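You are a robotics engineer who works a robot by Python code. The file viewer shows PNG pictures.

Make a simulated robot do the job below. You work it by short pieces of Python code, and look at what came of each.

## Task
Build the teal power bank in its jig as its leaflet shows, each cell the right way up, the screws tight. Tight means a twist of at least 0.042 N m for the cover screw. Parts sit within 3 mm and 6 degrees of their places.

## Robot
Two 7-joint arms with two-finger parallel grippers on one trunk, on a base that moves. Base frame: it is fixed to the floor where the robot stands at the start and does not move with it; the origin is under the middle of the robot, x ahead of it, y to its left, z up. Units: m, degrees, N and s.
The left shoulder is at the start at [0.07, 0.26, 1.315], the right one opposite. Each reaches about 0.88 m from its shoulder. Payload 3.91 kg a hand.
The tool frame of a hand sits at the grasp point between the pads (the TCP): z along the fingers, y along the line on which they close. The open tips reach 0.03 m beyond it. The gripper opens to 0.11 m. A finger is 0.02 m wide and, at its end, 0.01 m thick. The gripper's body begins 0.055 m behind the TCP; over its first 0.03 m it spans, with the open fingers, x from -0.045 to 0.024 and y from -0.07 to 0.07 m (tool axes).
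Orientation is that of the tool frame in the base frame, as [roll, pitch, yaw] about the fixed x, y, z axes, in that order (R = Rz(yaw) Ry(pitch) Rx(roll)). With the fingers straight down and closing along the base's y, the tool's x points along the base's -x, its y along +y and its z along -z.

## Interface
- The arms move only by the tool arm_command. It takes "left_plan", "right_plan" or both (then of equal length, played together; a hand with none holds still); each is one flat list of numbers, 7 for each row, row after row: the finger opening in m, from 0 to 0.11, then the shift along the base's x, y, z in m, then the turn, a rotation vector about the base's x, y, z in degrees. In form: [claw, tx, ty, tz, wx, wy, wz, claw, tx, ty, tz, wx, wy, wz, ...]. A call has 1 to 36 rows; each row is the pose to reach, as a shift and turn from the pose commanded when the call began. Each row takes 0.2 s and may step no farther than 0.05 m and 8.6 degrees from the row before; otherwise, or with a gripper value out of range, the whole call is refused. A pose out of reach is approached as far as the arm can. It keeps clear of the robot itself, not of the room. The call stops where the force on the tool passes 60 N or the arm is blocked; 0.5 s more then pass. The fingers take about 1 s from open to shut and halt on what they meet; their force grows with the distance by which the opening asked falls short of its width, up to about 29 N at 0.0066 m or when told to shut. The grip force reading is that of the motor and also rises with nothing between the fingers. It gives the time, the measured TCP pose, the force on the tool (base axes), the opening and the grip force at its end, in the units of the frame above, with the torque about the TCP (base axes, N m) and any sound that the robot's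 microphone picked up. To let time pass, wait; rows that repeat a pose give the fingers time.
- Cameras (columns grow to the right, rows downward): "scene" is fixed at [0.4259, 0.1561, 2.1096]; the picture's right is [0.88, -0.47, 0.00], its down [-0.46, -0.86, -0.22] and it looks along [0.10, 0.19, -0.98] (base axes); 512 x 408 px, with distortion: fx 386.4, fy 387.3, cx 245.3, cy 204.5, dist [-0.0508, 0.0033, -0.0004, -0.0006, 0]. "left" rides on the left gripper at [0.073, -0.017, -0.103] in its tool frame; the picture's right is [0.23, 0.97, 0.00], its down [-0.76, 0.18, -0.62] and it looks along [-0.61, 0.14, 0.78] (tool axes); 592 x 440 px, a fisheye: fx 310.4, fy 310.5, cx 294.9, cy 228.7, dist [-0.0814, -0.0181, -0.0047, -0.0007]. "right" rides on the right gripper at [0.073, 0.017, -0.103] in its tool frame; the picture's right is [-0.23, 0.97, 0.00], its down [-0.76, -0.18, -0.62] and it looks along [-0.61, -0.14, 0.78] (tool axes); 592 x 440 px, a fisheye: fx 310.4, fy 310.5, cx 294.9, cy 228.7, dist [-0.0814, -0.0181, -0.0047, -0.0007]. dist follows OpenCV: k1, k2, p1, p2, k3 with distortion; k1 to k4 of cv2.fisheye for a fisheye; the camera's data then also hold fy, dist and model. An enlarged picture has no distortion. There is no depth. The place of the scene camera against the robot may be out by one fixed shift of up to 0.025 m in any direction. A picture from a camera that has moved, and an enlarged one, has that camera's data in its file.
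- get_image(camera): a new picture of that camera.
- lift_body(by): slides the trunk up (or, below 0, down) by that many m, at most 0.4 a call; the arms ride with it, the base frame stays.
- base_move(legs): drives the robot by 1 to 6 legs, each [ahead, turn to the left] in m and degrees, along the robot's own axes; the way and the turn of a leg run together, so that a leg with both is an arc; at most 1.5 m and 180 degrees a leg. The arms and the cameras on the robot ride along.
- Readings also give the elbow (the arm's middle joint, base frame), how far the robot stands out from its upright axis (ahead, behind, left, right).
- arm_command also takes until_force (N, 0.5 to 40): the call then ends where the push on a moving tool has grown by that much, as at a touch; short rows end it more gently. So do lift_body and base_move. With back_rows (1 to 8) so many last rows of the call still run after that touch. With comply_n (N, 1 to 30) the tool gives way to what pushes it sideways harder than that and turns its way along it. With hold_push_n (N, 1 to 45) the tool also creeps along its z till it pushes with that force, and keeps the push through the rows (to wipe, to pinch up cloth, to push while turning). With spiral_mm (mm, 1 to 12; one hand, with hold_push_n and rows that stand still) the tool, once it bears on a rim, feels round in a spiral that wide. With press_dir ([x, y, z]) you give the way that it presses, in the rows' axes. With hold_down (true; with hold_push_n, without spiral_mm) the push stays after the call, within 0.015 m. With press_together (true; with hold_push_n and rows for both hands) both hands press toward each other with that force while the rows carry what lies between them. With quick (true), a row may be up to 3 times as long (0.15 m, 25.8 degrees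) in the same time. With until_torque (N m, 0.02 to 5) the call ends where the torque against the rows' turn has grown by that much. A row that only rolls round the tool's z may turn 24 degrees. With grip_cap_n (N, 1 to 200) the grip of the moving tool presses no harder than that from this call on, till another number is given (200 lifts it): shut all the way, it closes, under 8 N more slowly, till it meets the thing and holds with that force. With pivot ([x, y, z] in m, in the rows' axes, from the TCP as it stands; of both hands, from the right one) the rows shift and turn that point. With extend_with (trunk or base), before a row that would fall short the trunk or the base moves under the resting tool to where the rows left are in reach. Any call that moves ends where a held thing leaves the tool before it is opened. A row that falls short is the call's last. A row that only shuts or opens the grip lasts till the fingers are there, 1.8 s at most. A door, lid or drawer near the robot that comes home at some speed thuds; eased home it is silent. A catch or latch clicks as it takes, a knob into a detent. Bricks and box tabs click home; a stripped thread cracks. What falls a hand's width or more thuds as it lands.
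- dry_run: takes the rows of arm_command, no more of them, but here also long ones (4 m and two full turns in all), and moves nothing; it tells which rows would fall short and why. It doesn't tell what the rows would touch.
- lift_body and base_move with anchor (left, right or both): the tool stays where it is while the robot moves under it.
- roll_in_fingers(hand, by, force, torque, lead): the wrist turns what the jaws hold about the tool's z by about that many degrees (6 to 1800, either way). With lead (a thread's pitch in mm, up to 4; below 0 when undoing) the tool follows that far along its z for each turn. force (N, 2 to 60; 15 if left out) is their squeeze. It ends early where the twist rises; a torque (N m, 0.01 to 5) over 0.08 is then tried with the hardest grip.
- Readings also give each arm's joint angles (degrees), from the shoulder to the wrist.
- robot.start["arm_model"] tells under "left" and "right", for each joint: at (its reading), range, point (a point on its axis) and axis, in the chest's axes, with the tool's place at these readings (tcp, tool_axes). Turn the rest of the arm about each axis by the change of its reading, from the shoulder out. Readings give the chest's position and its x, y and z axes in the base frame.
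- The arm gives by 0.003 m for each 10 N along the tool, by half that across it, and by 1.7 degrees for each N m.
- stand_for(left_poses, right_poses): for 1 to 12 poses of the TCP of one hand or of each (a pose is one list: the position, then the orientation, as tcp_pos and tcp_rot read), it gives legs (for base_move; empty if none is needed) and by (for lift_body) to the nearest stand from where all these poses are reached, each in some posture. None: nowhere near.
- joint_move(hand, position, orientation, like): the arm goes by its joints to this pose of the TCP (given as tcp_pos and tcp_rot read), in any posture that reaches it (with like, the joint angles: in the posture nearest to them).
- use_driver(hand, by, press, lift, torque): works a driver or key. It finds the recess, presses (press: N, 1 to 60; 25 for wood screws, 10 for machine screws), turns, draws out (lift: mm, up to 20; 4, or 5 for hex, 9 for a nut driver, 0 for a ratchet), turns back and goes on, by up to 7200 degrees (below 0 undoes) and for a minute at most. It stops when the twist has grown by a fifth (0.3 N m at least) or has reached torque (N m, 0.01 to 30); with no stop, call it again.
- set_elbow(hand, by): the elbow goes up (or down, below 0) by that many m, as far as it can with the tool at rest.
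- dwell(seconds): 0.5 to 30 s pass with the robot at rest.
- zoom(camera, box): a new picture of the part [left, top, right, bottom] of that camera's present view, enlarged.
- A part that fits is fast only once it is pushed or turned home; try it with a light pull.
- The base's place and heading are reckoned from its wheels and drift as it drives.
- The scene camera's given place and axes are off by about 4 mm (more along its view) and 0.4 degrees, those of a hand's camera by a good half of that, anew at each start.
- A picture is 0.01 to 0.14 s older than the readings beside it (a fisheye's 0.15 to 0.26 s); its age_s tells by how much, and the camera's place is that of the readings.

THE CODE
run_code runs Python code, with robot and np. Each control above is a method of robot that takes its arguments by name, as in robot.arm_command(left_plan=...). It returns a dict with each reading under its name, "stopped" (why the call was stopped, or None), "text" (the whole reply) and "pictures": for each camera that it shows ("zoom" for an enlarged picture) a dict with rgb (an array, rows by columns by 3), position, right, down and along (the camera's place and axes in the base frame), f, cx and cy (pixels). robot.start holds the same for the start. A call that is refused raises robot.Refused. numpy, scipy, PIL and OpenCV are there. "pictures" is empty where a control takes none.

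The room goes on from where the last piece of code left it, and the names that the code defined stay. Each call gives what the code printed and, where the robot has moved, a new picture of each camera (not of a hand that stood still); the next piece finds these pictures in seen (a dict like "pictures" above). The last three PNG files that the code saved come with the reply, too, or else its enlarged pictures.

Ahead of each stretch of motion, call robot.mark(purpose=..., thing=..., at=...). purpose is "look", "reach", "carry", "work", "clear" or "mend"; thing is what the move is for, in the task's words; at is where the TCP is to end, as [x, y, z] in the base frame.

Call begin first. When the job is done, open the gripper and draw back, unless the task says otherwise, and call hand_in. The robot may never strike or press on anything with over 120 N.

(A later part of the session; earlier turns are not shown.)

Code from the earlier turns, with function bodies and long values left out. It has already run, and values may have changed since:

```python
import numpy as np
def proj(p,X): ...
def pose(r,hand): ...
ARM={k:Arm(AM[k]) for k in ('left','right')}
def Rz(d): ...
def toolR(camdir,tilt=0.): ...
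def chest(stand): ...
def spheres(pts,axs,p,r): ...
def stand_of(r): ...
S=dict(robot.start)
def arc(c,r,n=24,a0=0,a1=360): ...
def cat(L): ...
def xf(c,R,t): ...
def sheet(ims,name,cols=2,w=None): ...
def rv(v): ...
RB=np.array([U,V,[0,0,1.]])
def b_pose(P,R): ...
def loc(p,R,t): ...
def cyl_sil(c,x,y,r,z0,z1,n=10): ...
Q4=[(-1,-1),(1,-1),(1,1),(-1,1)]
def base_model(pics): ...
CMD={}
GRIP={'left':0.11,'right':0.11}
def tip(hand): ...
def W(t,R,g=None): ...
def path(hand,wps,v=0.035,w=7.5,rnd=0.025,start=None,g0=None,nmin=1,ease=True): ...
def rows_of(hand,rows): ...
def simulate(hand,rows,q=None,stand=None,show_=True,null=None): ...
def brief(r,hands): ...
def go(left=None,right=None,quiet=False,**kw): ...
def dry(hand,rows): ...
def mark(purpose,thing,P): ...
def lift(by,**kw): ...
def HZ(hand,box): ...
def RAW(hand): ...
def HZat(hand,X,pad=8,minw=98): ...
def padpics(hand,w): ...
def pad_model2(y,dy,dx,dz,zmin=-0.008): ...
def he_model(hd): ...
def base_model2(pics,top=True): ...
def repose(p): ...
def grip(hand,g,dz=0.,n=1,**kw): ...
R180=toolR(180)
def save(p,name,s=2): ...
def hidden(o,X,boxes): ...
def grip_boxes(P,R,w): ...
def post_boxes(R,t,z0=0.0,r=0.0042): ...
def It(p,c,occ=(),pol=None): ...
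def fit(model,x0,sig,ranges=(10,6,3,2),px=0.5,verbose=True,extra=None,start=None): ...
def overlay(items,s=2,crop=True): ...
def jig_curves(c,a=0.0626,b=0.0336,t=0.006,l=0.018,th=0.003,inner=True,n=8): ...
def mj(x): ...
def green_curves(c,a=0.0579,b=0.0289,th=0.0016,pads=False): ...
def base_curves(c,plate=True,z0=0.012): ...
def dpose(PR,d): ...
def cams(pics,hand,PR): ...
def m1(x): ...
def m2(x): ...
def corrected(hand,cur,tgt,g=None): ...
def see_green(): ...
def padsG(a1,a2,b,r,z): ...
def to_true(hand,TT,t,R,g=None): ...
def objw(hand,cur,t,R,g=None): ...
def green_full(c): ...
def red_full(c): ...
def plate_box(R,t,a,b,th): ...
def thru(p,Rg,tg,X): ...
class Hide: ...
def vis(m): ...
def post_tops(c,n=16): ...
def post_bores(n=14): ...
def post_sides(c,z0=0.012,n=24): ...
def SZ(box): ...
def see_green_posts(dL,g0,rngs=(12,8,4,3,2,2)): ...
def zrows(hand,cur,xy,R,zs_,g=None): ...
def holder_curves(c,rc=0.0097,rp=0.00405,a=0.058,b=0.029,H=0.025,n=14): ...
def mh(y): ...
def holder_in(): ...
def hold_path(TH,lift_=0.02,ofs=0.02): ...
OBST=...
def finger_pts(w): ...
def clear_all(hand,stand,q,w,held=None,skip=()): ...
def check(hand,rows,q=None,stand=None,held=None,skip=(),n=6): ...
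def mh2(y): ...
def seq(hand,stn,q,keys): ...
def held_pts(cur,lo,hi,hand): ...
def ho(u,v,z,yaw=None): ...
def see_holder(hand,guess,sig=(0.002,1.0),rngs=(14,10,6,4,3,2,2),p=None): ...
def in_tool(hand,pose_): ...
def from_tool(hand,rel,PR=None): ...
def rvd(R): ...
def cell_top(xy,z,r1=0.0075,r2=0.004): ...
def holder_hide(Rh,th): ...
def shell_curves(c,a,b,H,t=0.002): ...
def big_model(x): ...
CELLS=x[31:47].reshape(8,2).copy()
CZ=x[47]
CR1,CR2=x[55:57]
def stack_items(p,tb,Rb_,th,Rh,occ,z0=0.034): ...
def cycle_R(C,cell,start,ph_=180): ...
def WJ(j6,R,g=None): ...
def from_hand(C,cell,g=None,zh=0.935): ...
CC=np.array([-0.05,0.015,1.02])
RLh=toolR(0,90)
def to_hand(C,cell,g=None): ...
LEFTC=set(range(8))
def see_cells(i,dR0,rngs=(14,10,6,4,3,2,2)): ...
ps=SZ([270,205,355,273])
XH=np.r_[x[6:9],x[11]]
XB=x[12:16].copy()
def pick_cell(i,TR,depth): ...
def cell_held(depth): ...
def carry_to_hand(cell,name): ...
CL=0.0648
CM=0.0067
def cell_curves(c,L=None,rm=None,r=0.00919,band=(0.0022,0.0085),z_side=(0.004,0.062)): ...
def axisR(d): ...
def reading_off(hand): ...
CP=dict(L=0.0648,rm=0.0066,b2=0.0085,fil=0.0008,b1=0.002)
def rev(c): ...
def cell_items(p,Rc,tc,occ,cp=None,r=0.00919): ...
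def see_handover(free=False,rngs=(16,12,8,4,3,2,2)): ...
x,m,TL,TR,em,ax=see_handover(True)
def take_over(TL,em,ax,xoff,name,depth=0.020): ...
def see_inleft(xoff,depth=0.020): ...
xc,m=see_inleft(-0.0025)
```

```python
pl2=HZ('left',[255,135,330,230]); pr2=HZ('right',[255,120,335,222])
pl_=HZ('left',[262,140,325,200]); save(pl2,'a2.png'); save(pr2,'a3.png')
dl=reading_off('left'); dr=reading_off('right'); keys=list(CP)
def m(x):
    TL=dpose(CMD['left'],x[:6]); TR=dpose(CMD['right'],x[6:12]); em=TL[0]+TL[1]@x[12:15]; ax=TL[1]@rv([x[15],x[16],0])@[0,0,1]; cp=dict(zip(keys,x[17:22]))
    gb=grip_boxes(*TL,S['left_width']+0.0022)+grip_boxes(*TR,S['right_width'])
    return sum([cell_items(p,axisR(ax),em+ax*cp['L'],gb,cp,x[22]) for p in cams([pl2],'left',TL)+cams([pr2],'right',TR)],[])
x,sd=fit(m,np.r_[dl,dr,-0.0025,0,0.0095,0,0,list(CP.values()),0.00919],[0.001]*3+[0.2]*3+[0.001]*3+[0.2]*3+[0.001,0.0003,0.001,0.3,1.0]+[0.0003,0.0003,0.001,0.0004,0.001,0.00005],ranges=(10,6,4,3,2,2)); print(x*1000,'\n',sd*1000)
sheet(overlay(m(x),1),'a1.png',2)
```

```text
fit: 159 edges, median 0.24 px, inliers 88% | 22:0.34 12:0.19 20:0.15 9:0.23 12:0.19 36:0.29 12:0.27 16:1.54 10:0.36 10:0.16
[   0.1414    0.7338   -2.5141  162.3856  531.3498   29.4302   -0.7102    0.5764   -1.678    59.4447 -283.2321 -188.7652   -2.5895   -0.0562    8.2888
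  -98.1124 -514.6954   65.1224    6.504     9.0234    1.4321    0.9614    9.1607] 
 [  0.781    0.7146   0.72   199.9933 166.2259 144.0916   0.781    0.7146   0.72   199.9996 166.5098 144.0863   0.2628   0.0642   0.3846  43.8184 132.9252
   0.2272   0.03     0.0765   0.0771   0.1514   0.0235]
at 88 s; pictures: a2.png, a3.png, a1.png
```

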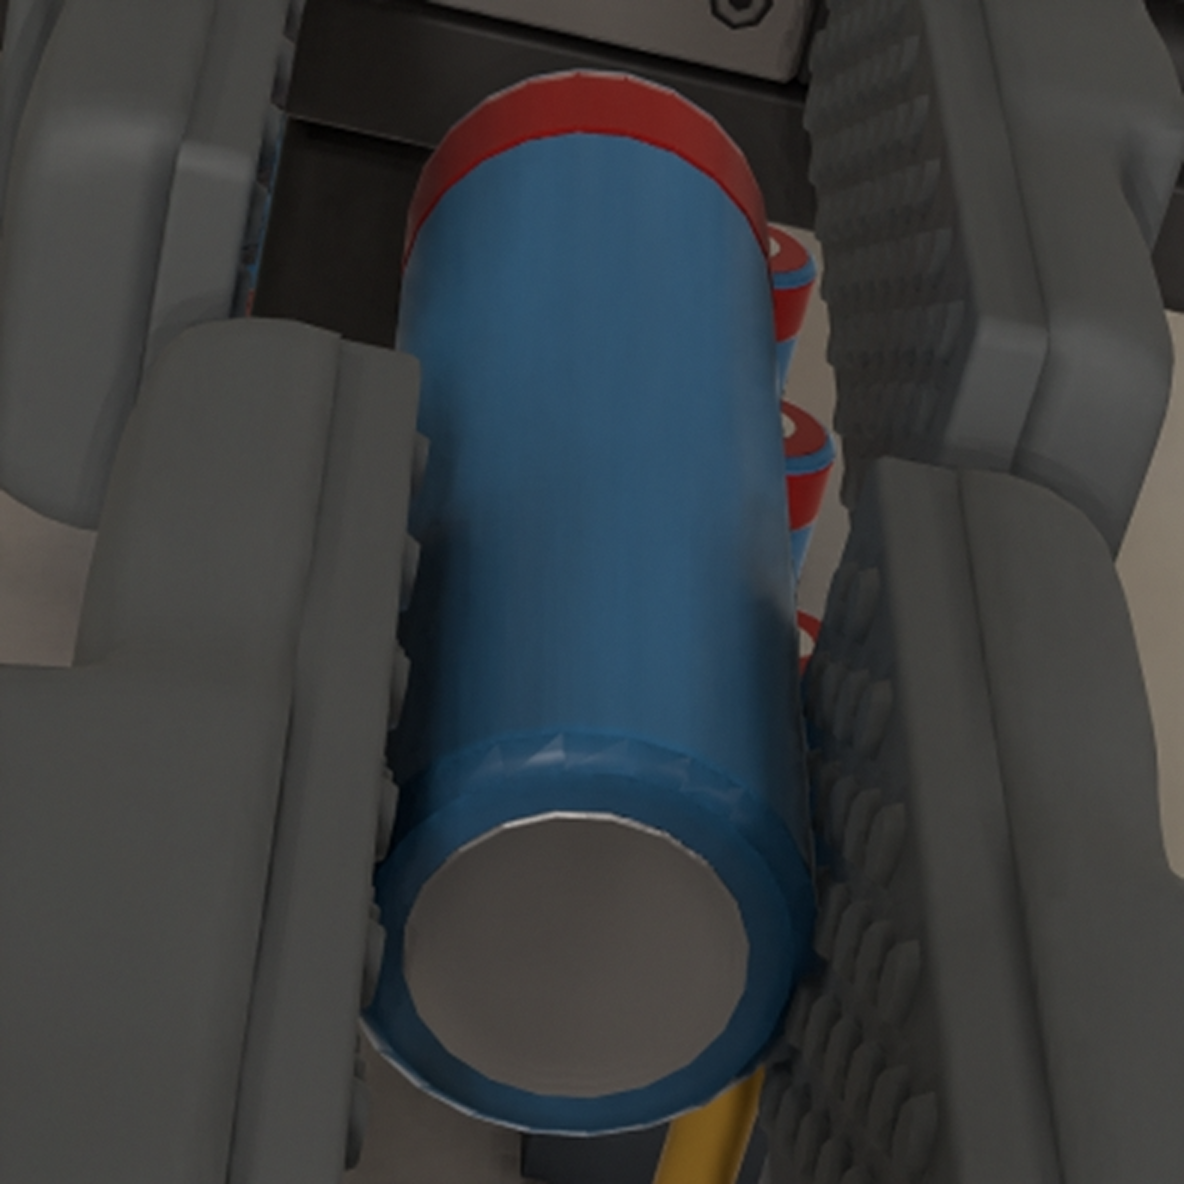

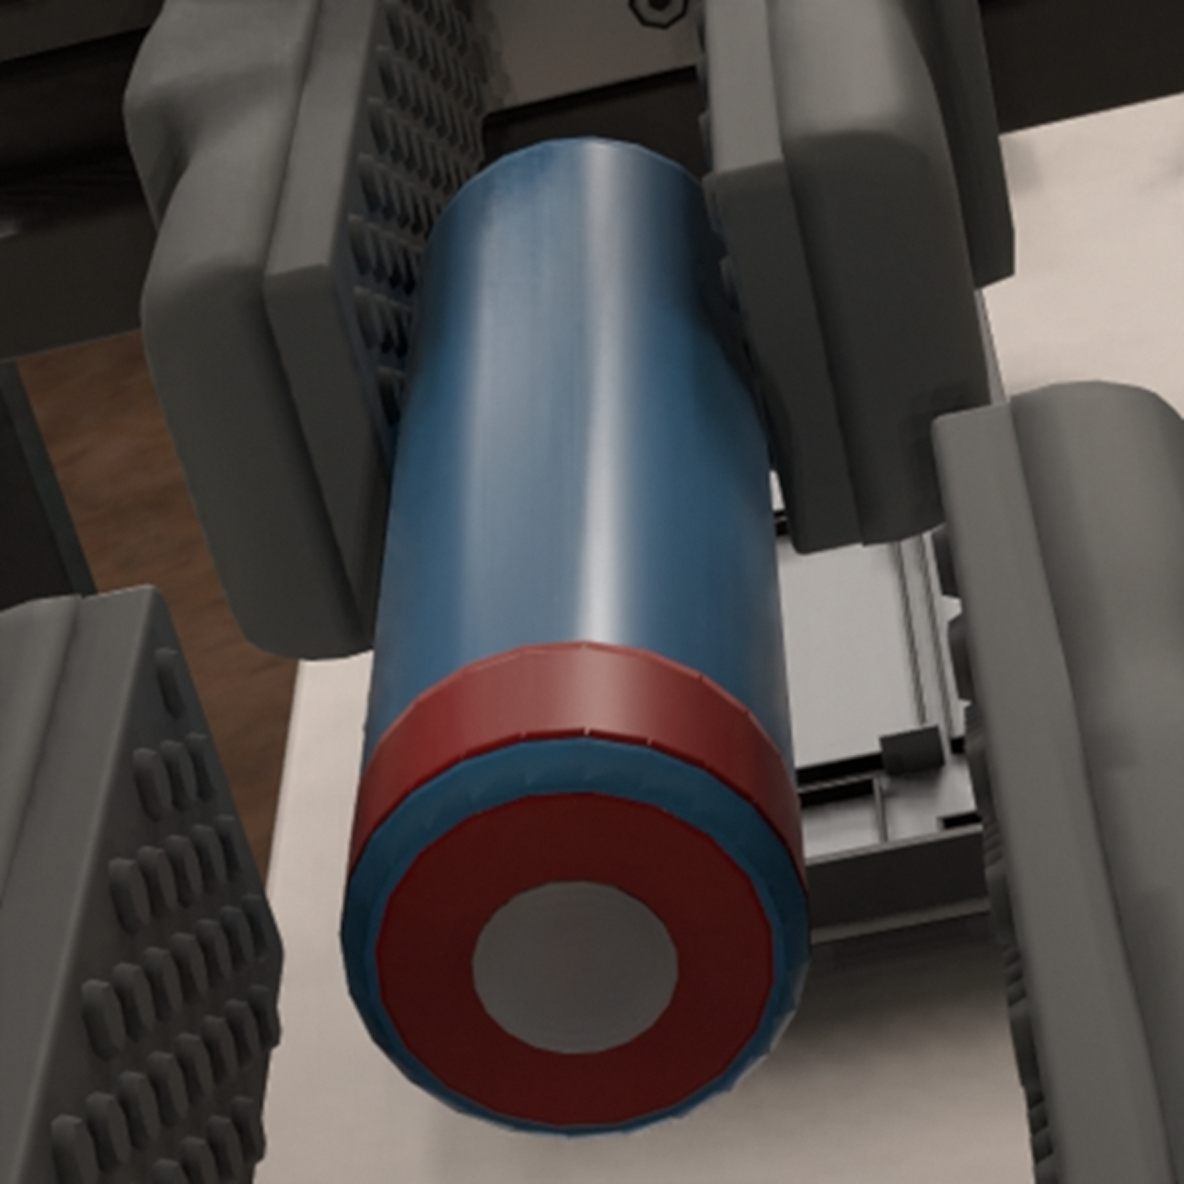

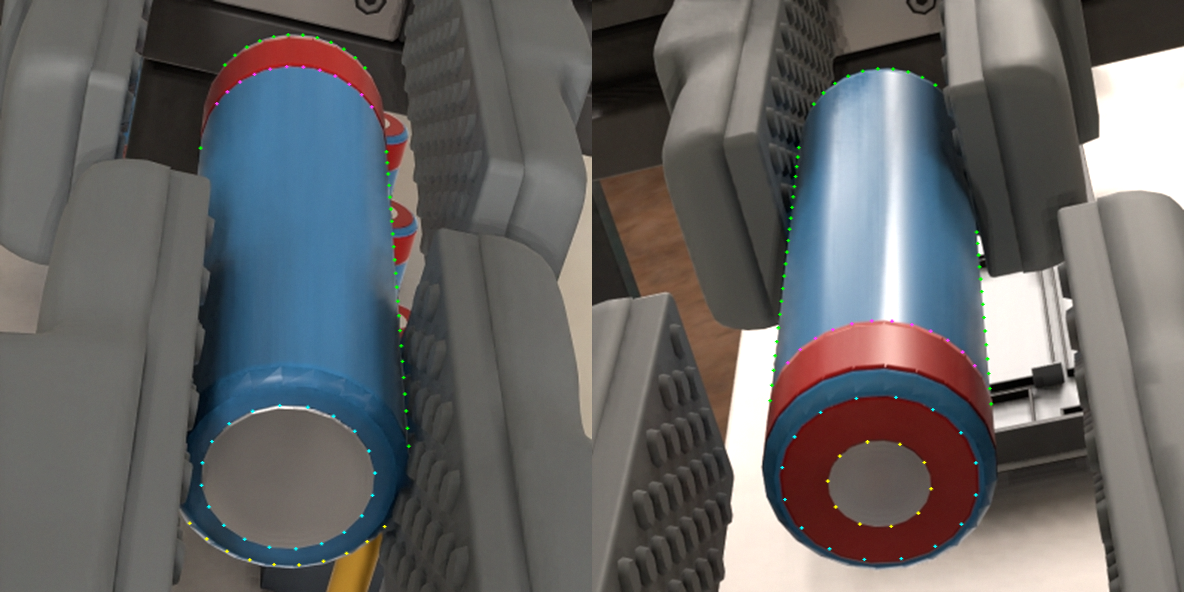

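```python
import inspect
print(x[17:23], CP)
CP.update(L=0.06512,rm=0.0065,b2=0.00902,fil=0.00143,b1=0.00096)
print(OBST)
def body(hand,q,w,held=None,stand=None):
    stand=stand or stand_of(S); A=ARM[hand]; c,Rc=chest(stand); p,r_,pts,axs=A.fk(q); pts=pts@Rc.T+c; axs=axs@Rc.T; P=Rc@p+c; R=Rc@r_
    Sx=spheres(pts,axs,P,R); F=finger_pts(w)
    if held is not None: F=np.vstack([F,held])
    return np.vstack([Sx,np.c_[P+F@R.T,np.zeros(len(F))]])
def both(rl,rr,hl=None,hr=None):
    n=max(len(rl),len(rr)); rl=rl+[rl[-1]]*(n-len(rl)); rr=rr+[rr[-1]]*(n-len(rr))
    el=simulate('left',rl,show_=False); er=simulate('right',rr,show_=False); out=[]
    for a,b,ra,rb in zip(el,er,rl,rr):
        A=body('left',a[0],max(ra[2],0.017),hl); B=body('right',b[0],max(rb[2],0.017),hr)
        out.append((np.linalg.norm(A[:,None,:3]-B[None,:,:3],axis=2)-A[:,None,3]-B[None,:,3]).min())
    print('both',(np.array(out)*1000).round(0).astype(int).tolist())
def hole(k,row): return XH[:2]+np.array([(-0.0375,-0.0125,0.0125,0.0375)[k],0.0125*row])
print(XH,XB)
def left_down(k,xoff,zb=0.896,lag=3):
    hu,hv=hole(k,1); t0=tip('left'); e0=t0+0.045*CMD['left'][1][:,2]
    def WE(e,R): return W(np.array(e)-0.045*R[:,2]-xoff*R[:,0],R)
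    wp=[WE([hu*0.5+e0[0]*0.5-0.012,hv,0.995],toolR(0,45)),WE([hu,hv,0.964],toolR(0,0)),WE([hu,hv,zb],toolR(0,0))]
    return [(*CMD['left'],GRIP['left'])]*lag+path('left',wp,rnd=0.010,w=8.2)
rl=left_down(0,-0.0025); rr=path('right',from_hand(CC,6,0.034),rnd=0.012,w=8.2)
check('left',rl,held=cell_held(0.020),skip=('stack',)); check('right',rr,skip=('cells',)); both(rl,rr,cell_held(0.02))
for r_ in rl: print(((r_[0]+0.075*r_[1][:,2])*1000).round(0),end=' ')
```

```text
[0.0651 0.0065 0.009  0.0014 0.001  0.0092] {'L': np.float64(0.06516229471359825), 'rm': np.float64(0.006480022639153524), 'b2': np.float64(0.008925202221067194), 'fil': np.float64(0.0009819550118676259), 'b1': np.float64(0.0017513914900964252)}
{'shell': ([0.095, 0.1, 0.847], [0.225, 0.174, 0.934]), 'cells': ([0.127, -0.042, 0.847], [0.303, 0.04, 0.915]), 'tray': ([-0.226, 0.062, 0.847], [-0.146, 0.2, 0.872]), 'postsL': ([-0.053, -0.024, 0.847], [-0.045, 0.029, 0.947]), 'postsR': ([0.053, -0.025, 0.847], [0.062, 0.029, 0.947]), 'screws': ([-0.203, -0.04, 0.847], [-0.149, 0.02, 0.866]), 'display': ([-0.007, 0.294, 0.847], [0.03, 0.318, 0.859]), 'red': ([-0.054, 0.186, 0.847], [0.067, 0.251, 0.864]), 'phone': ([-0.43, -0.04, 0.847], [-0.26, 0.045, 0.868]), 'cover': ([-0.198, 0.229, 0.847], [-0.131, 0.356, 0.855]), 'stack': ([-0.056, -0.03, 0.847], [0.064, 0.034, 0.89])}
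[0.0042 0.0013 0.8891 0.0623] [0.0041 0.0016 0.8571 0.0228]
left 18 rows err 0.0000 margin 2 end [  73.    2. -102.   89.  -77.  -17.  -68.] [-0.24  0.11  1.29] postsL 4@17 postsR 73@17 leaf 81@10 phone 99@0 tray 105@0 screws 108@0
right 15 rows err 0.0000 margin 15 end [  90.   25. -132.   93.  -48.   -2. -138.] [ 0.34 -0.17  1.39] postsR 28@0 wall 36@14 postsL 64@0 shell 65@0 stack 85@7 bench 124@0
both [11, 11, 11, 15, 25, 41, 60, 78, 106, 136, 148, 128, 114, 109, 89, 76, 77, 76]
[ -17.   14. 1025.] [ -17.   14. 1025.] [ -17.   14. 1025.] [ -17.   14. 1023.] [ -17.   14. 1018.] [ -19.   14. 1012.] [ -22.   14. 1007.] [ -26.   14. 1002.] [-32.  14. 999.] [-34.  14. 993.] [-32.  14. 985.] [-31.  14. 978.] [-31.  14. 972.] [-31.  14. 967.] [-31.  14. 964.] [-31.  14. 938.] [-31.  14. 907.] [-31.  14. 896.]
at 88 s; pictures: none, as the robot has not moved
```

```python
print([j['range'] for j in robot.start['arm_model']['left']['joints']] if 'joints' in robot.start['arm_model']['left'] else robot.start['arm_model']['left'].keys())
ev=simulate('left',rl)
for e in ev: print(e[0].round(0), round(e[2]), np.round(e[3],3), e[4])
```

```text
dict_keys(['at', 'range', 'point', 'axis', 'slides', 'tcp', 'tool_axes'])
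left sim 18 rows: err 0.0000, margin 2 (row 14), clear 0.081 leaf (row 10), end [  73.    2. -102.   89.  -77.  -17.  -68.] [-0.24  0.11  1.29]
[  23.   43.  -78.  105.   14.   16. -145.] 27 0.122 bench
[  23.   43.  -78.  105.   14.   16. -145.] 27 0.122 bench
[  23.   43.  -78.  105.   14.   16. -145.] 27 0.122 bench
[  24.   43.  -79.  107.   13.   12. -145.] 27 0.132 bench
[  27.   45.  -79.  112.    8.    2. -143.] 29 0.147 bench
[  31.   46.  -80.  117.    2.   -9. -140.] 27 0.149 shelf
[  36.   47.  -81.  121.   -5.  -19. -134.] 23 0.136 shelf
[  42.   45.  -82.  124.  -15.  -27. -124.] 20 0.123 leaf
[  50.   43.  -84.  126.  -28.  -34. -111.] 18 0.106 leaf
[ 58.  38. -86. 126. -42. -37. -96.] 18 0.09 leaf
[ 65.  31. -89. 124. -55. -36. -81.] 20 0.081 leaf
[ 71.  24. -92. 120. -65. -32. -70.] 19 0.081 leaf
[ 75.  17. -94. 114. -72. -26. -63.] 12 0.089 leaf
[ 77.  11. -95. 108. -78. -19. -60.] 6 0.101 leaf
[ 79.   4. -97.  99. -82. -13. -60.] 2 0.118 leaf
[ 77.   2. -99.  94. -81. -14. -63.] 3 0.121 leaf
[  74.    2. -101.   90.  -78.  -16.  -66.] 6 0.12 leaf
[  73.    2. -102.   89.  -77.  -17.  -68.] 7 0.12 leaf
at 88 s; pictures: none, as the robot has not moved
```

```python
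mark('carry','first cell, red end down, to the rear row of the cell holder',rl[-1][0])
r=go(left=rl+[rl[-1]],right=rr)
pl=HZ('left',[215,90,375,250]); save(pl,'a1.png',2)
ps=SZ([int(a) for a in np.r_[proj(RAW('scene'),np.array([[XH[0],XH[1],0.9]]))[0]-40,proj(RAW('scene'),np.array([[XH[0],XH[1],0.9]]))[0]+40]]); save(ps,'a2.png',2)
```

```text
left tip [-30.5  13.8 941.6] off [0.3 0.  0.6] [-0.1  0.2 -0.1] w 17.2 grip 29.0 F [ 0.3 -0.9 -0.6] M [0.01 0.03 0.  ]
   q [80, 0, -112, 91, -68, -11, -64] elbow [-0.22  0.11  1.33] clear 0.129 leaf trunk 1.411
right tip [239.2 -27.3 935.6] off [-0.7  1.   0.6] [ 0.3 -0.1 -0.4] w 34.2 grip 0.1 F [ 0.9 -0.1  0.5] M [ 0.01 -0.01  0.04]
   q [87, 27, -126, 92, -53, -4, -140] elbow [ 0.35 -0.18  1.38] clear 0.028 wall trunk 1.411
   t 92.5 stopped: None ["left joints allow a turn about the tool's z of: [120.0, -240.0]", "right joints allow a turn about the tool's z of: [320.0, -40.0]"]
Traceback (most recent call last):
  File "code95", line 4, in <module>
    ps=SZ([int(a) for a in np.r_[proj(RAW('scene'),np.array([[XH[0],XH[1],0.9]]))[0]-40,proj(RAW('scene'),np.array([[XH[0],XH[1],0.9]]))[0]+40]]); save(ps,'a2.png',2)
                                      ~~~^^^^^^^^^
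  File "code42", line 5, in RAW
    p=dict(robot.start['pictures'][hand]); return with_pose(p,*cam_of(hand,*CMD[hand]))
                                                                            ~~~^^^^^^
KeyError: 'scene'
at 92 s; pictures: scene, right, left, a1.png
```

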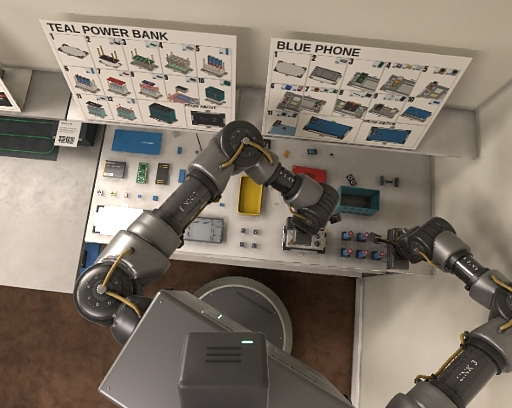

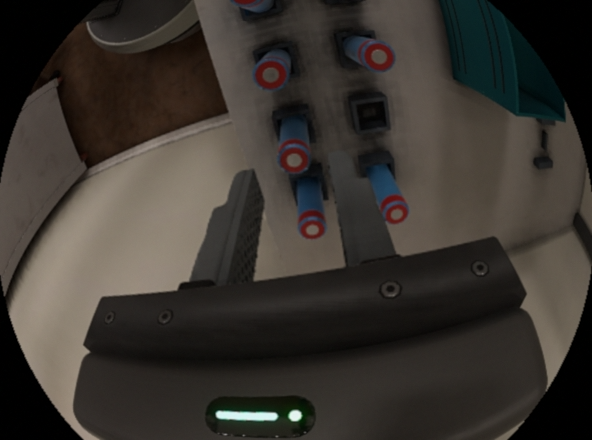

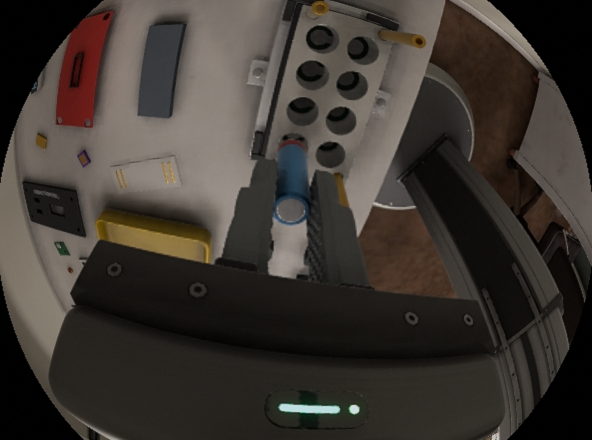

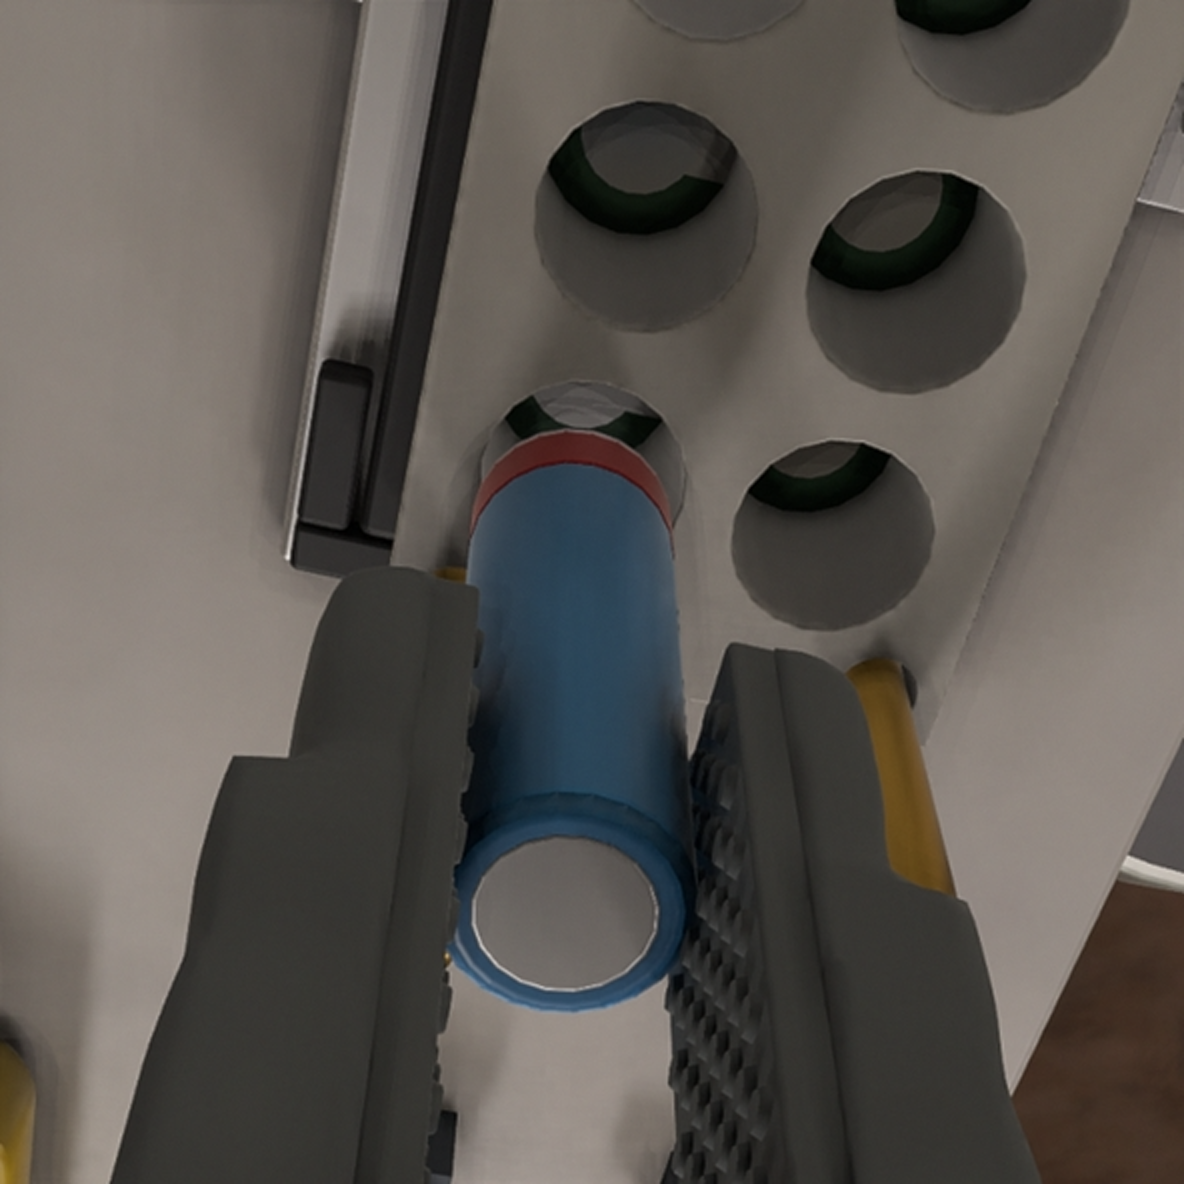

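```python
INC=[]   # (u,v) of cells standing in the holder
CTOP=0.9265
def cell_box(R,t,z0,z1,r=0.0085): return [(R@Rz(a),t,[-r*0.93,-r*0.6,z0],[r*0.93,r*0.6,z1]) for a in (0,60,120)]
def inc_boxes(r=0.0105): return sum([cell_box(np.eye(3),np.array([u,v,0]),0.885,CTOP+0.0005,r) for u,v in INC],[])
def see_hole_left(xc,dL0=None,rngs=(14,10,6,4,3,2,2)):
    Rh=Rz(XH[3]); th=XH[:3]; Rb_=Rz(XB[3]); tb=XB[:3]
    dL0=reading_off('left')*[0.7,0.7,1,0.8,0.8,0.8] if dL0 is None else dL0
    p1=HZ('left',[245,95,345,232]); p2=HZat('left',np.array([[XH[0]+sx*0.058,XH[1]+sy*0.03,0.889] for sx,sy in Q4]),8)
    def m(x):
        TL=dpose(CMD['left'],x[:6]); em=TL[0]+TL[1]@x[6:9]; ax=TL[1]@rv([x[9],x[10],0])@[0,0,1]; Rc=axisR(ax); tc=em+ax*CP['L']
        gb=grip_boxes(*TL,S['left_width']+0.0022); occ=gb+cell_box(Rc,tc,-0.066,0.0005,0.0105)+inc_boxes()
        q1,q2=cams([p1,p2],'left',TL)
        return cell_items(q1,Rc,tc,gb)+stack_items(q1,tb,Rb_,th,Rh,occ)[:1]+stack_items(q2,tb,Rb_,th,Rh,occ)
    x,sd=fit(m,np.r_[dL0,xc],[0.002]*3+[0.25]*3+[0.0005,0.0003,0.0007,0.3,0.6],ranges=rngs)
    TL=dpose(CMD['left'],x[:6]); em=TL[0]+TL[1]@x[6:9]; ax=TL[1]@rv([x[9],x[10],0])@[0,0,1]; tc=em+ax*CP['L']
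    print('L',(x[:6]*1000).round(2),'cell',(x[6:]*1000).round(2),'sd',(sd*1000).round(2)); print('bottom',(tc*1000).round(2),'axis',ax.round(4))
    return x,m,TL,tc,ax
x,m,TL,tc,ax=see_hole_left([-0.0026,-0.00006,0.0083,0,-0.4]); print(hole(0,1)*1000)
ims=overlay(m(x)); sheet(ims,'a1.png',2,880)
```

```text
fit: 382 edges, median 0.28 px, inliers 92% | 23:0.28 12:0.15 20:0.10 9:0.43 12:0.22 72:0.56 150:0.28 84:0.20
L [  0.02   0.67  -1.79 -40.94 203.43 -96.75] cell [  -2.69   -0.07    8.71  -36.69 -519.03] sd [ 0.05  0.08  0.08 51.19 47.27 29.84  0.16  0.05  0.22 52.84 82.  ]
bottom [-34.3   14.45 895.4 ] axis [-0.0126 -0.0013 -0.9999]
[-33.2764  13.791 ]
at 92 s; pictures: a1.png
```

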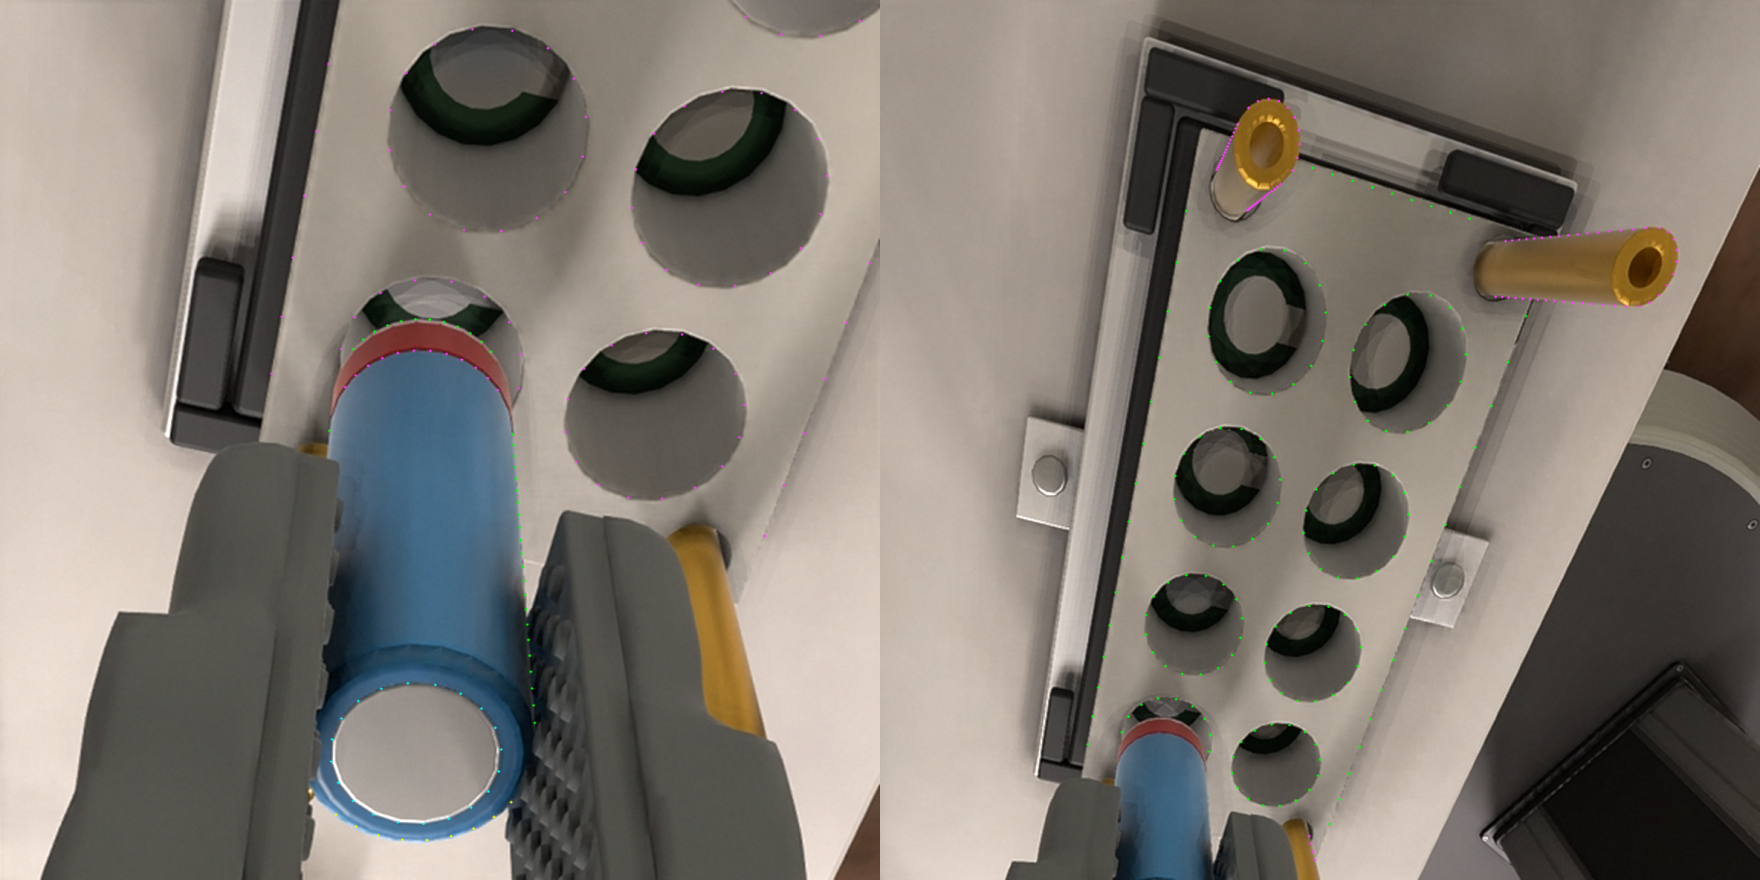

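```python
def insert_left(x,TL,tc,hxy,name,zend=0.8585):
    Rc=TL[1]@rv([x[9],x[10],0]); z0=tc[2]
    zs_=[z0-0.001,max(z0-0.003,0.8915),0.8905,0.888,0.884,0.879,0.874,0.869,0.865,0.863,0.8615,0.860,zend]
    rows=zrows('left',(tc,Rc),hxy,toolR(0),zs_)
    mark('carry',name,rows[-2][0]); c0=CMD['left'][0][2]
    r=go(left=rows,until_force=4.0)
    P,R=b_pose(*pose(S,'left')); print('cell bottom z ~',round((tc[2]+P[2]-c0)*1000,1)); return r
r=insert_left(x,TL,tc,hole(0,1),'first cell into the rear row of the cell holder')
```

```text
left tip [-28.6  13.2 907. ] off [ 0.7 -0.3 -0.4] [-0. -0.  0.] w 17.2 grip 28.8 F [-0.6 -0.2 -0.1] M [ 0.01  0.02 -0.04]
   q [76, -1, -114, 86, -65, -13, -67] elbow [-0.22  0.1   1.31] clear 0.128 leaf trunk 1.411
   t 95.6 stopped: stopped in row 13 (left hand): the force on the tool changed by as much as was asked; the commanded pose now lies on the row's line, as far along as the tool got ["left joints allow a turn about the tool's z of: [120.0, -250.0]", "stopped in row 13 (left hand): the force on the tool changed by as much as was asked; the commanded pose now lies on the row's line, as far along as the tool got"]
cell bottom z ~ 861.4
at 96 s; pictures: scene, left
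```

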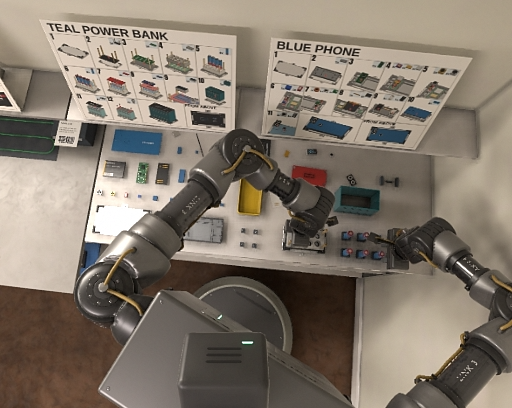

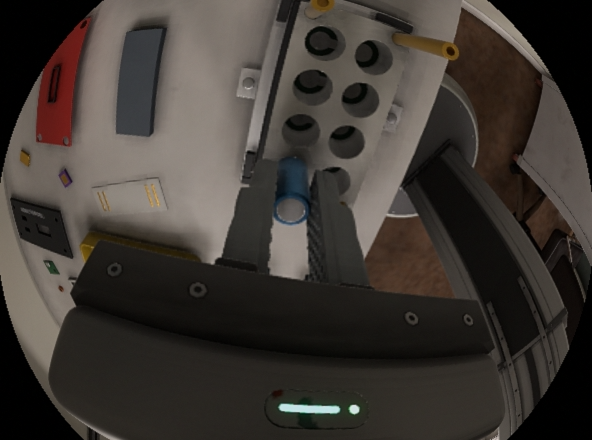

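```python
INC.append(tuple(hole(0,1)))
xr_,m=see_cells(6,reading_off('right')*[0.7,0.7,1,0.8,0.8,0.8]); TR=dpose(CMD['right'],xr_[:6])
sheet(overlay(m(xr_)),'a1.png',2,700)
def left_up(g=0.034):
    t=tip('left'); R=CMD['left'][1]
    return path('left',[W([t[0],t[1],0.965],R,0.032),W([t[0]*0.5-0.05,t[1],1.0],toolR(0,45),g),W(np.array(CC)-[0.0445,0,0],RLh,g)],rnd=0.012,w=8.2,g0=0.03)
rl=left_up(); check('left',rl,skip=('stack',))
print(CELLS[6],tip('right'))
```

```text
fit: 194 edges, median 0.32 px, inliers 94% | 103:0.26 54:0.44 19:0.65 18:0.24
R [  -0.9235    0.2851   -1.2962  270.3555 -199.8758 -273.5669   -0.0159    0.0512    9.2092]
left 15 rows err 0.0000 margin 16 end [  34.   47.  -99.  107.   30.   16. -140.] [-0.57  0.03  1.18] postsL 5@0 postsR 72@1 leaf 80@6 phone 100@14 tray 104@14 screws 107@14
[ 0.2399 -0.0285] [ 0.2399 -0.0285  0.935 ]
at 96 s; pictures: a1.png
```

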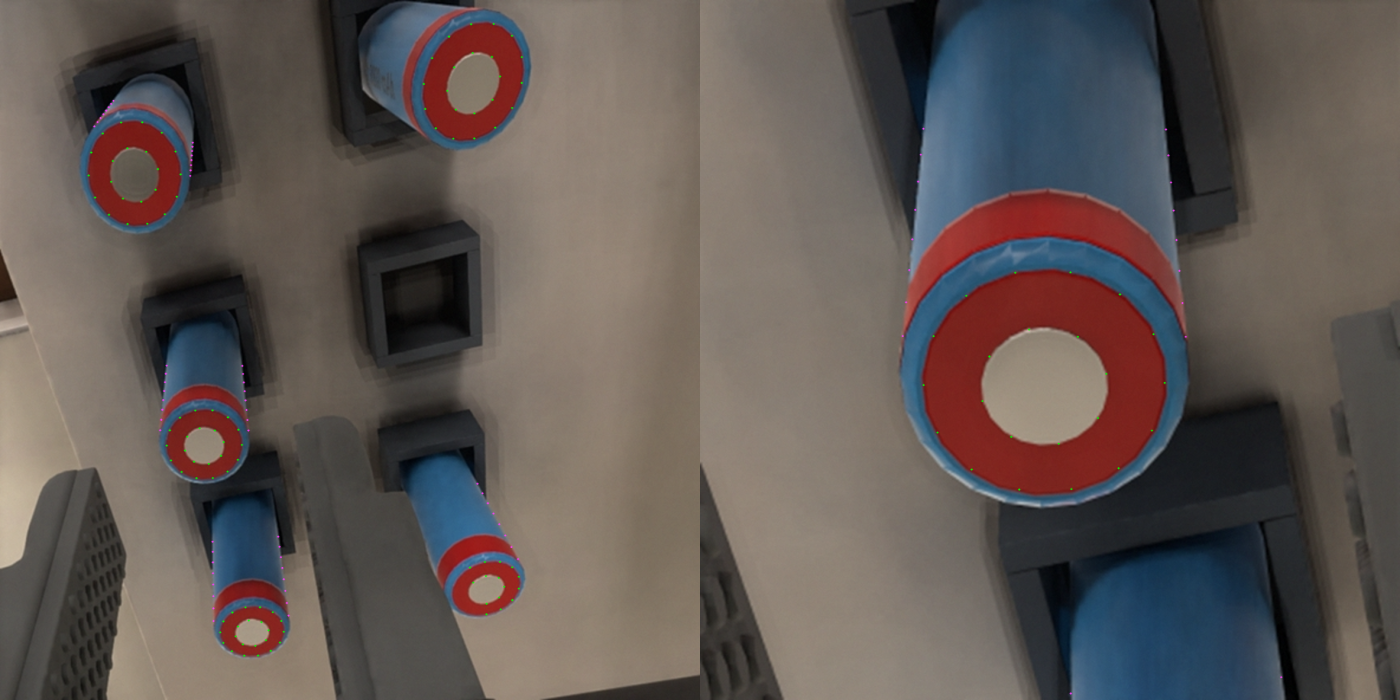

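```python
def release_and_pick(i,TR,name,depth=0.022):
    w=to_true('right',TR,[*CELLS[i],CZ-depth],R180,0.028); rr=path('right',[w],v=0.012)
    mark('reach',name,w[0]); go(left=[(*CMD['left'],0.030)],right=rr,quiet=True)
    r=grip('right',0.0); LEFTC.discard(i); print('left w',S['left_width']); return r
r=release_and_pick(6,TR,'second cell')
def plan_meet(cell):
    wp=to_hand(CC,cell); t=tip('right'); wp[0]=W([t[0],t[1],0.96],CMD['right'][1])
    rr=path('right',wp,rnd=0.012,w=8.2); rl=left_up()
    check('right',rr,held=cell_held(0.022),skip=('cells',),n=3); check('left',rl,skip=('stack',),n=3); both(rl,rr,None,cell_held(0.022))
    return rl,rr
rl,rr=plan_meet(6)
```

```text
right tip [239.2 -28.6 892.1] off [-1.6  0.   0.3] [ 0.6 -0.1 -0.3] w 17.3 grip 28.8 F [ 0.4 -0.7  0.4] M [-0.02 -0.01  0.01]
   q [82, 25, -127, 86, -50, -5, -143] elbow [ 0.34 -0.18  1.34] clear 0.038 wall trunk 1.411
   t 98.0 stopped: None ['left_mean force: [-0.08, -0.13, 0.1]', 'right_mean force: [0.15, -0.05, 0.27]', "right joints allow a turn about the tool's z of: [330.0, -30.0]"]
left w 0.0298
right 16 rows err 0.0000 margin 20 end [  55.   21.  -97.   67.  -19.   63. -144.] [ 0.29 -0.21  1.2 ] wall 25@2 postsR 26@15 postsL 50@10
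left 15 rows err 0.0000 margin 16 end [  34.   47.  -99.  107.   30.   16. -140.] [-0.57  0.03  1.18] postsL 5@0 postsR 72@1 leaf 80@6
both [77, 76, 80, 82, 87, 99, 113, 100, 71, 54, 39, 27, 21, 22, 19, 18]
at 98 s; pictures: scene, right, left
```

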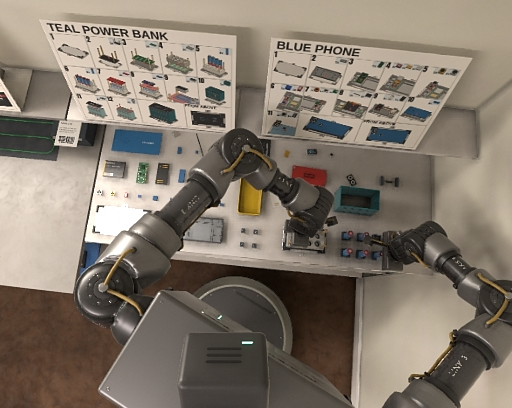

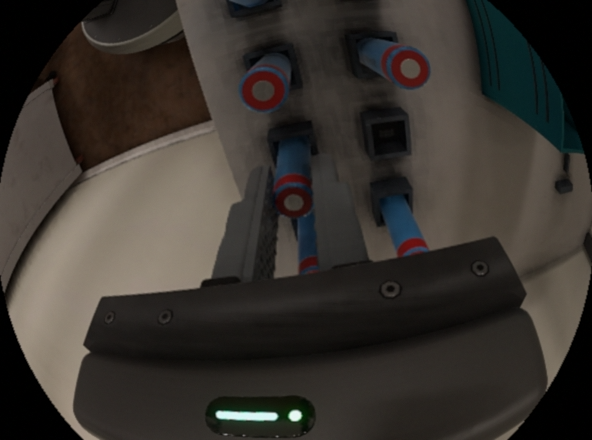

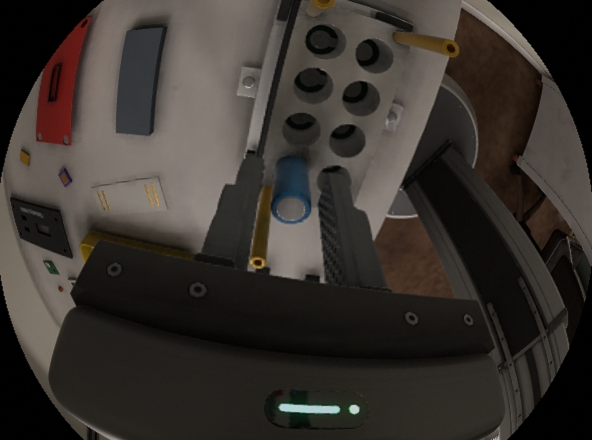

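```python
mark('carry','second cell, to hand it over and turn it red end down',rr[-1][0]); r=go(left=rl,right=rr+[rr[-1]])
xh,m,TL,TR,em,ax=see_handover(); sheet(overlay(m(xh)),'a1.png',2,700)
```

```text
left tip [ -96.6   16.3 1019.7] off [-2.1  1.2 -0.4] [ 0.2 -0.2  0.2] w 33.3 grip 0.1 F [-0.3  0.1 -0.8] M [-0.01  0.03  0.03]
   q [32, 48, -97, 107, 28, 16, -141] elbow [-0.58  0.03  1.17] clear 0.123 bench trunk 1.411
right tip [ -41.4   15.9 1020.5] off [-1.9  0.8  0.6] [-0.3 -0.2 -0.2] w 17.3 grip 29.1 F [ 0.5 -0.  -1. ] M [-0.03 -0.02 -0.01]
   q [56, 21, -98, 68, -18, 62, -143] elbow [ 0.29 -0.21  1.2 ] clear 0.085 wall trunk 1.411
   t 101.6 stopped: None ["left joints allow a turn about the tool's z of: [30.0, -320.0]", "right joints allow a turn about the tool's z of: [360.0, -90.0]"]
fit: 166 edges, median 0.21 px, inliers 91% | 38:0.16 11:0.17 20:0.09 10:1.19 12:0.27 28:0.23 11:0.24 14:0.52 10:0.65 12:0.26
L [ -2.7   1.   -2.5 166.7 -97.5 140.2] R [  -0.1    0.4   -1.3 -276.2 -232.8 -155.6] cell in R [  0.38   0.01   7.5  -85.49  64.93  65.12   6.5    9.02   1.43   0.96] minus end in L [ 1.27  0.37 44.92] axis [0.0013 0.0066 1.    ]
at 102 s; pictures: scene, right, left, a1.png
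```

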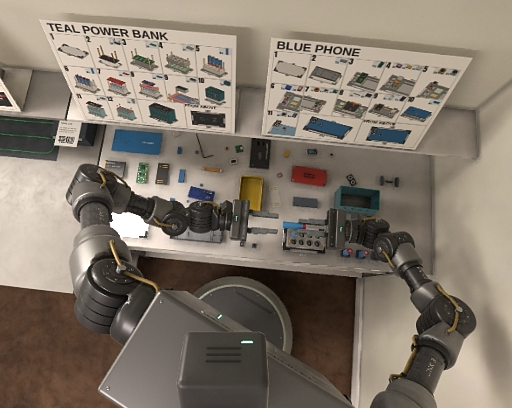

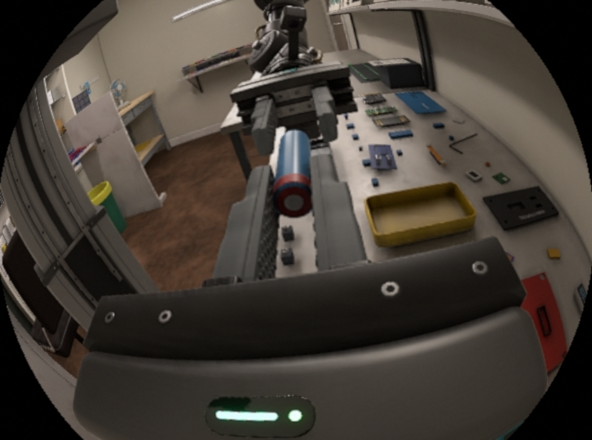

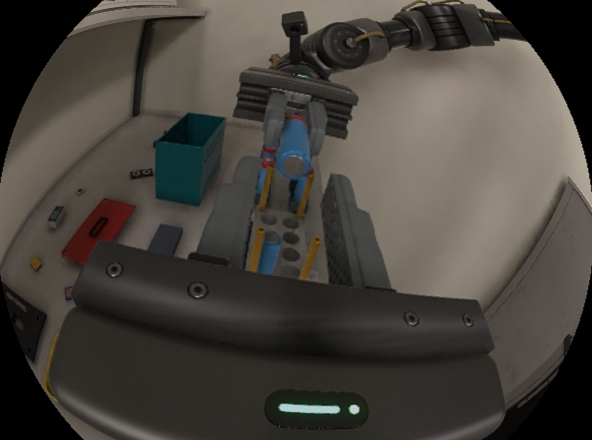

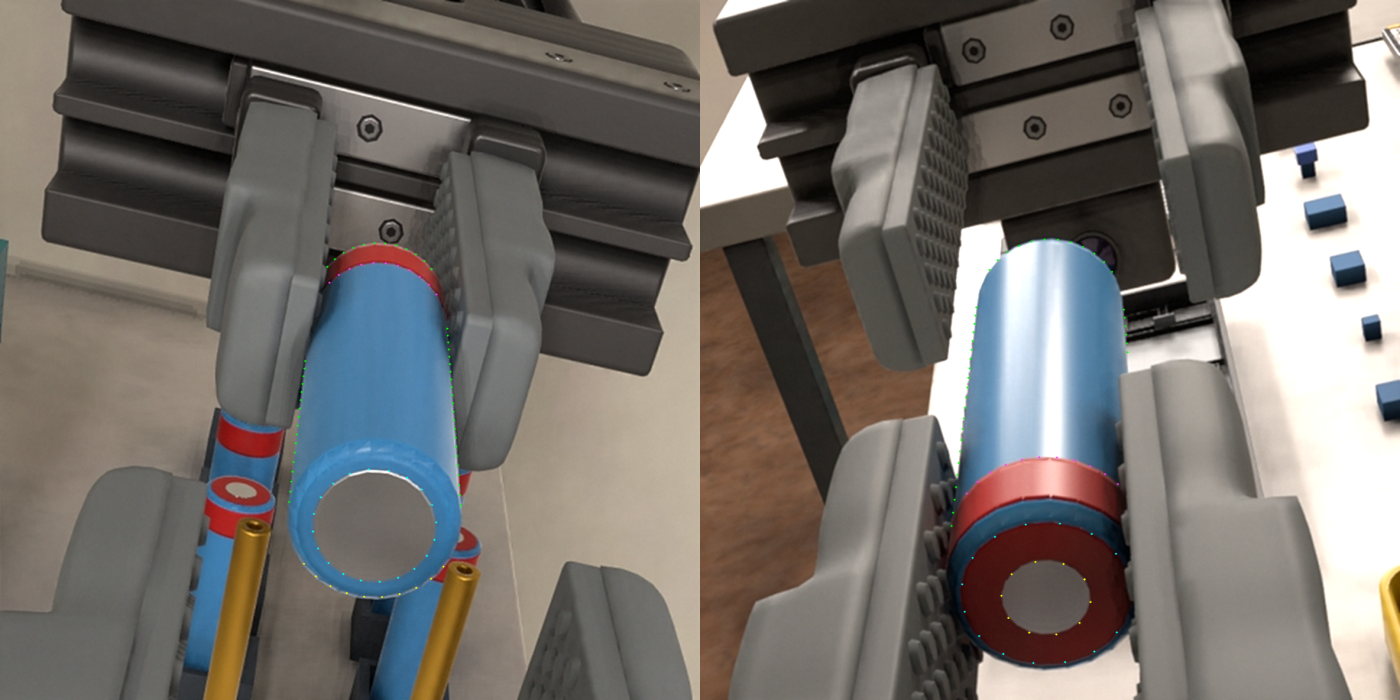

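```python
ok=take_over(TL,em,ax,0.0,'second cell, by its minus end'); print(ok)
xc,m=see_inleft(0.0)
rl=left_down(1,0.0); rr=path('right',from_hand(CC,3,0.034),rnd=0.012,w=8.2)
check('left',rl,held=cell_held(0.020),skip=('stack',)); check('right',rr,skip=('cells',)); both(rl,rr,cell_held(0.02))
```

```text
left tip [ -59.6   14.1 1020.4] off [-0.1 -0.6 -1.1] [-0.3 -0.3  0.2] w 17.1 grip 29.1 F [0.5 0.7 0.5] M [-0.01  0.03  0.03]
   q [35, 43, -98, 105, 28, 13, -140] elbow [-0.55  0.04  1.16] clear 0.123 bench trunk 1.411
   t 104.1 stopped: None ['left_mean force: [0.34, 0.81, -0.13]', 'right_mean force: [-0.66, -0.68, -0.76]', "left joints allow a turn about the tool's z of: [30.0, -330.0]"]
   right F [-0.2 -1.8 -0.7]
True
fit: 58 edges, median 0.37 px, inliers 86% | 25:0.30 12:0.38 4:0.99 5:0.86 12:0.22
cell in L [  -0.8406    0.2218    9.2739   75.5977 -275.2588] [  0.3128   0.1026   0.4223  82.5255 178.6984]
left 18 rows err 0.0000 margin 15 end [  81.   -4. -115.   86.  -65.   -8.  -64.] [-0.2   0.1   1.34] postsL 26@17 postsR 51@17 leaf 82@9 phone 101@0 tray 105@0 screws 108@0
right 16 rows err 0.0000 margin 16 end [  88.   22. -131.   74.  -49.    9. -149.] [ 0.32 -0.16  1.38] postsR 28@0 wall 37@6 shell 52@13 postsL 64@0 stack 84@7 bench 124@0
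both [12, 12, 10, 12, 22, 37, 54, 72, 101, 129, 133, 112, 106, 106, 105, 103, 105, 103]
at 105 s; pictures: scene, right, left, 257_zoom.png
```

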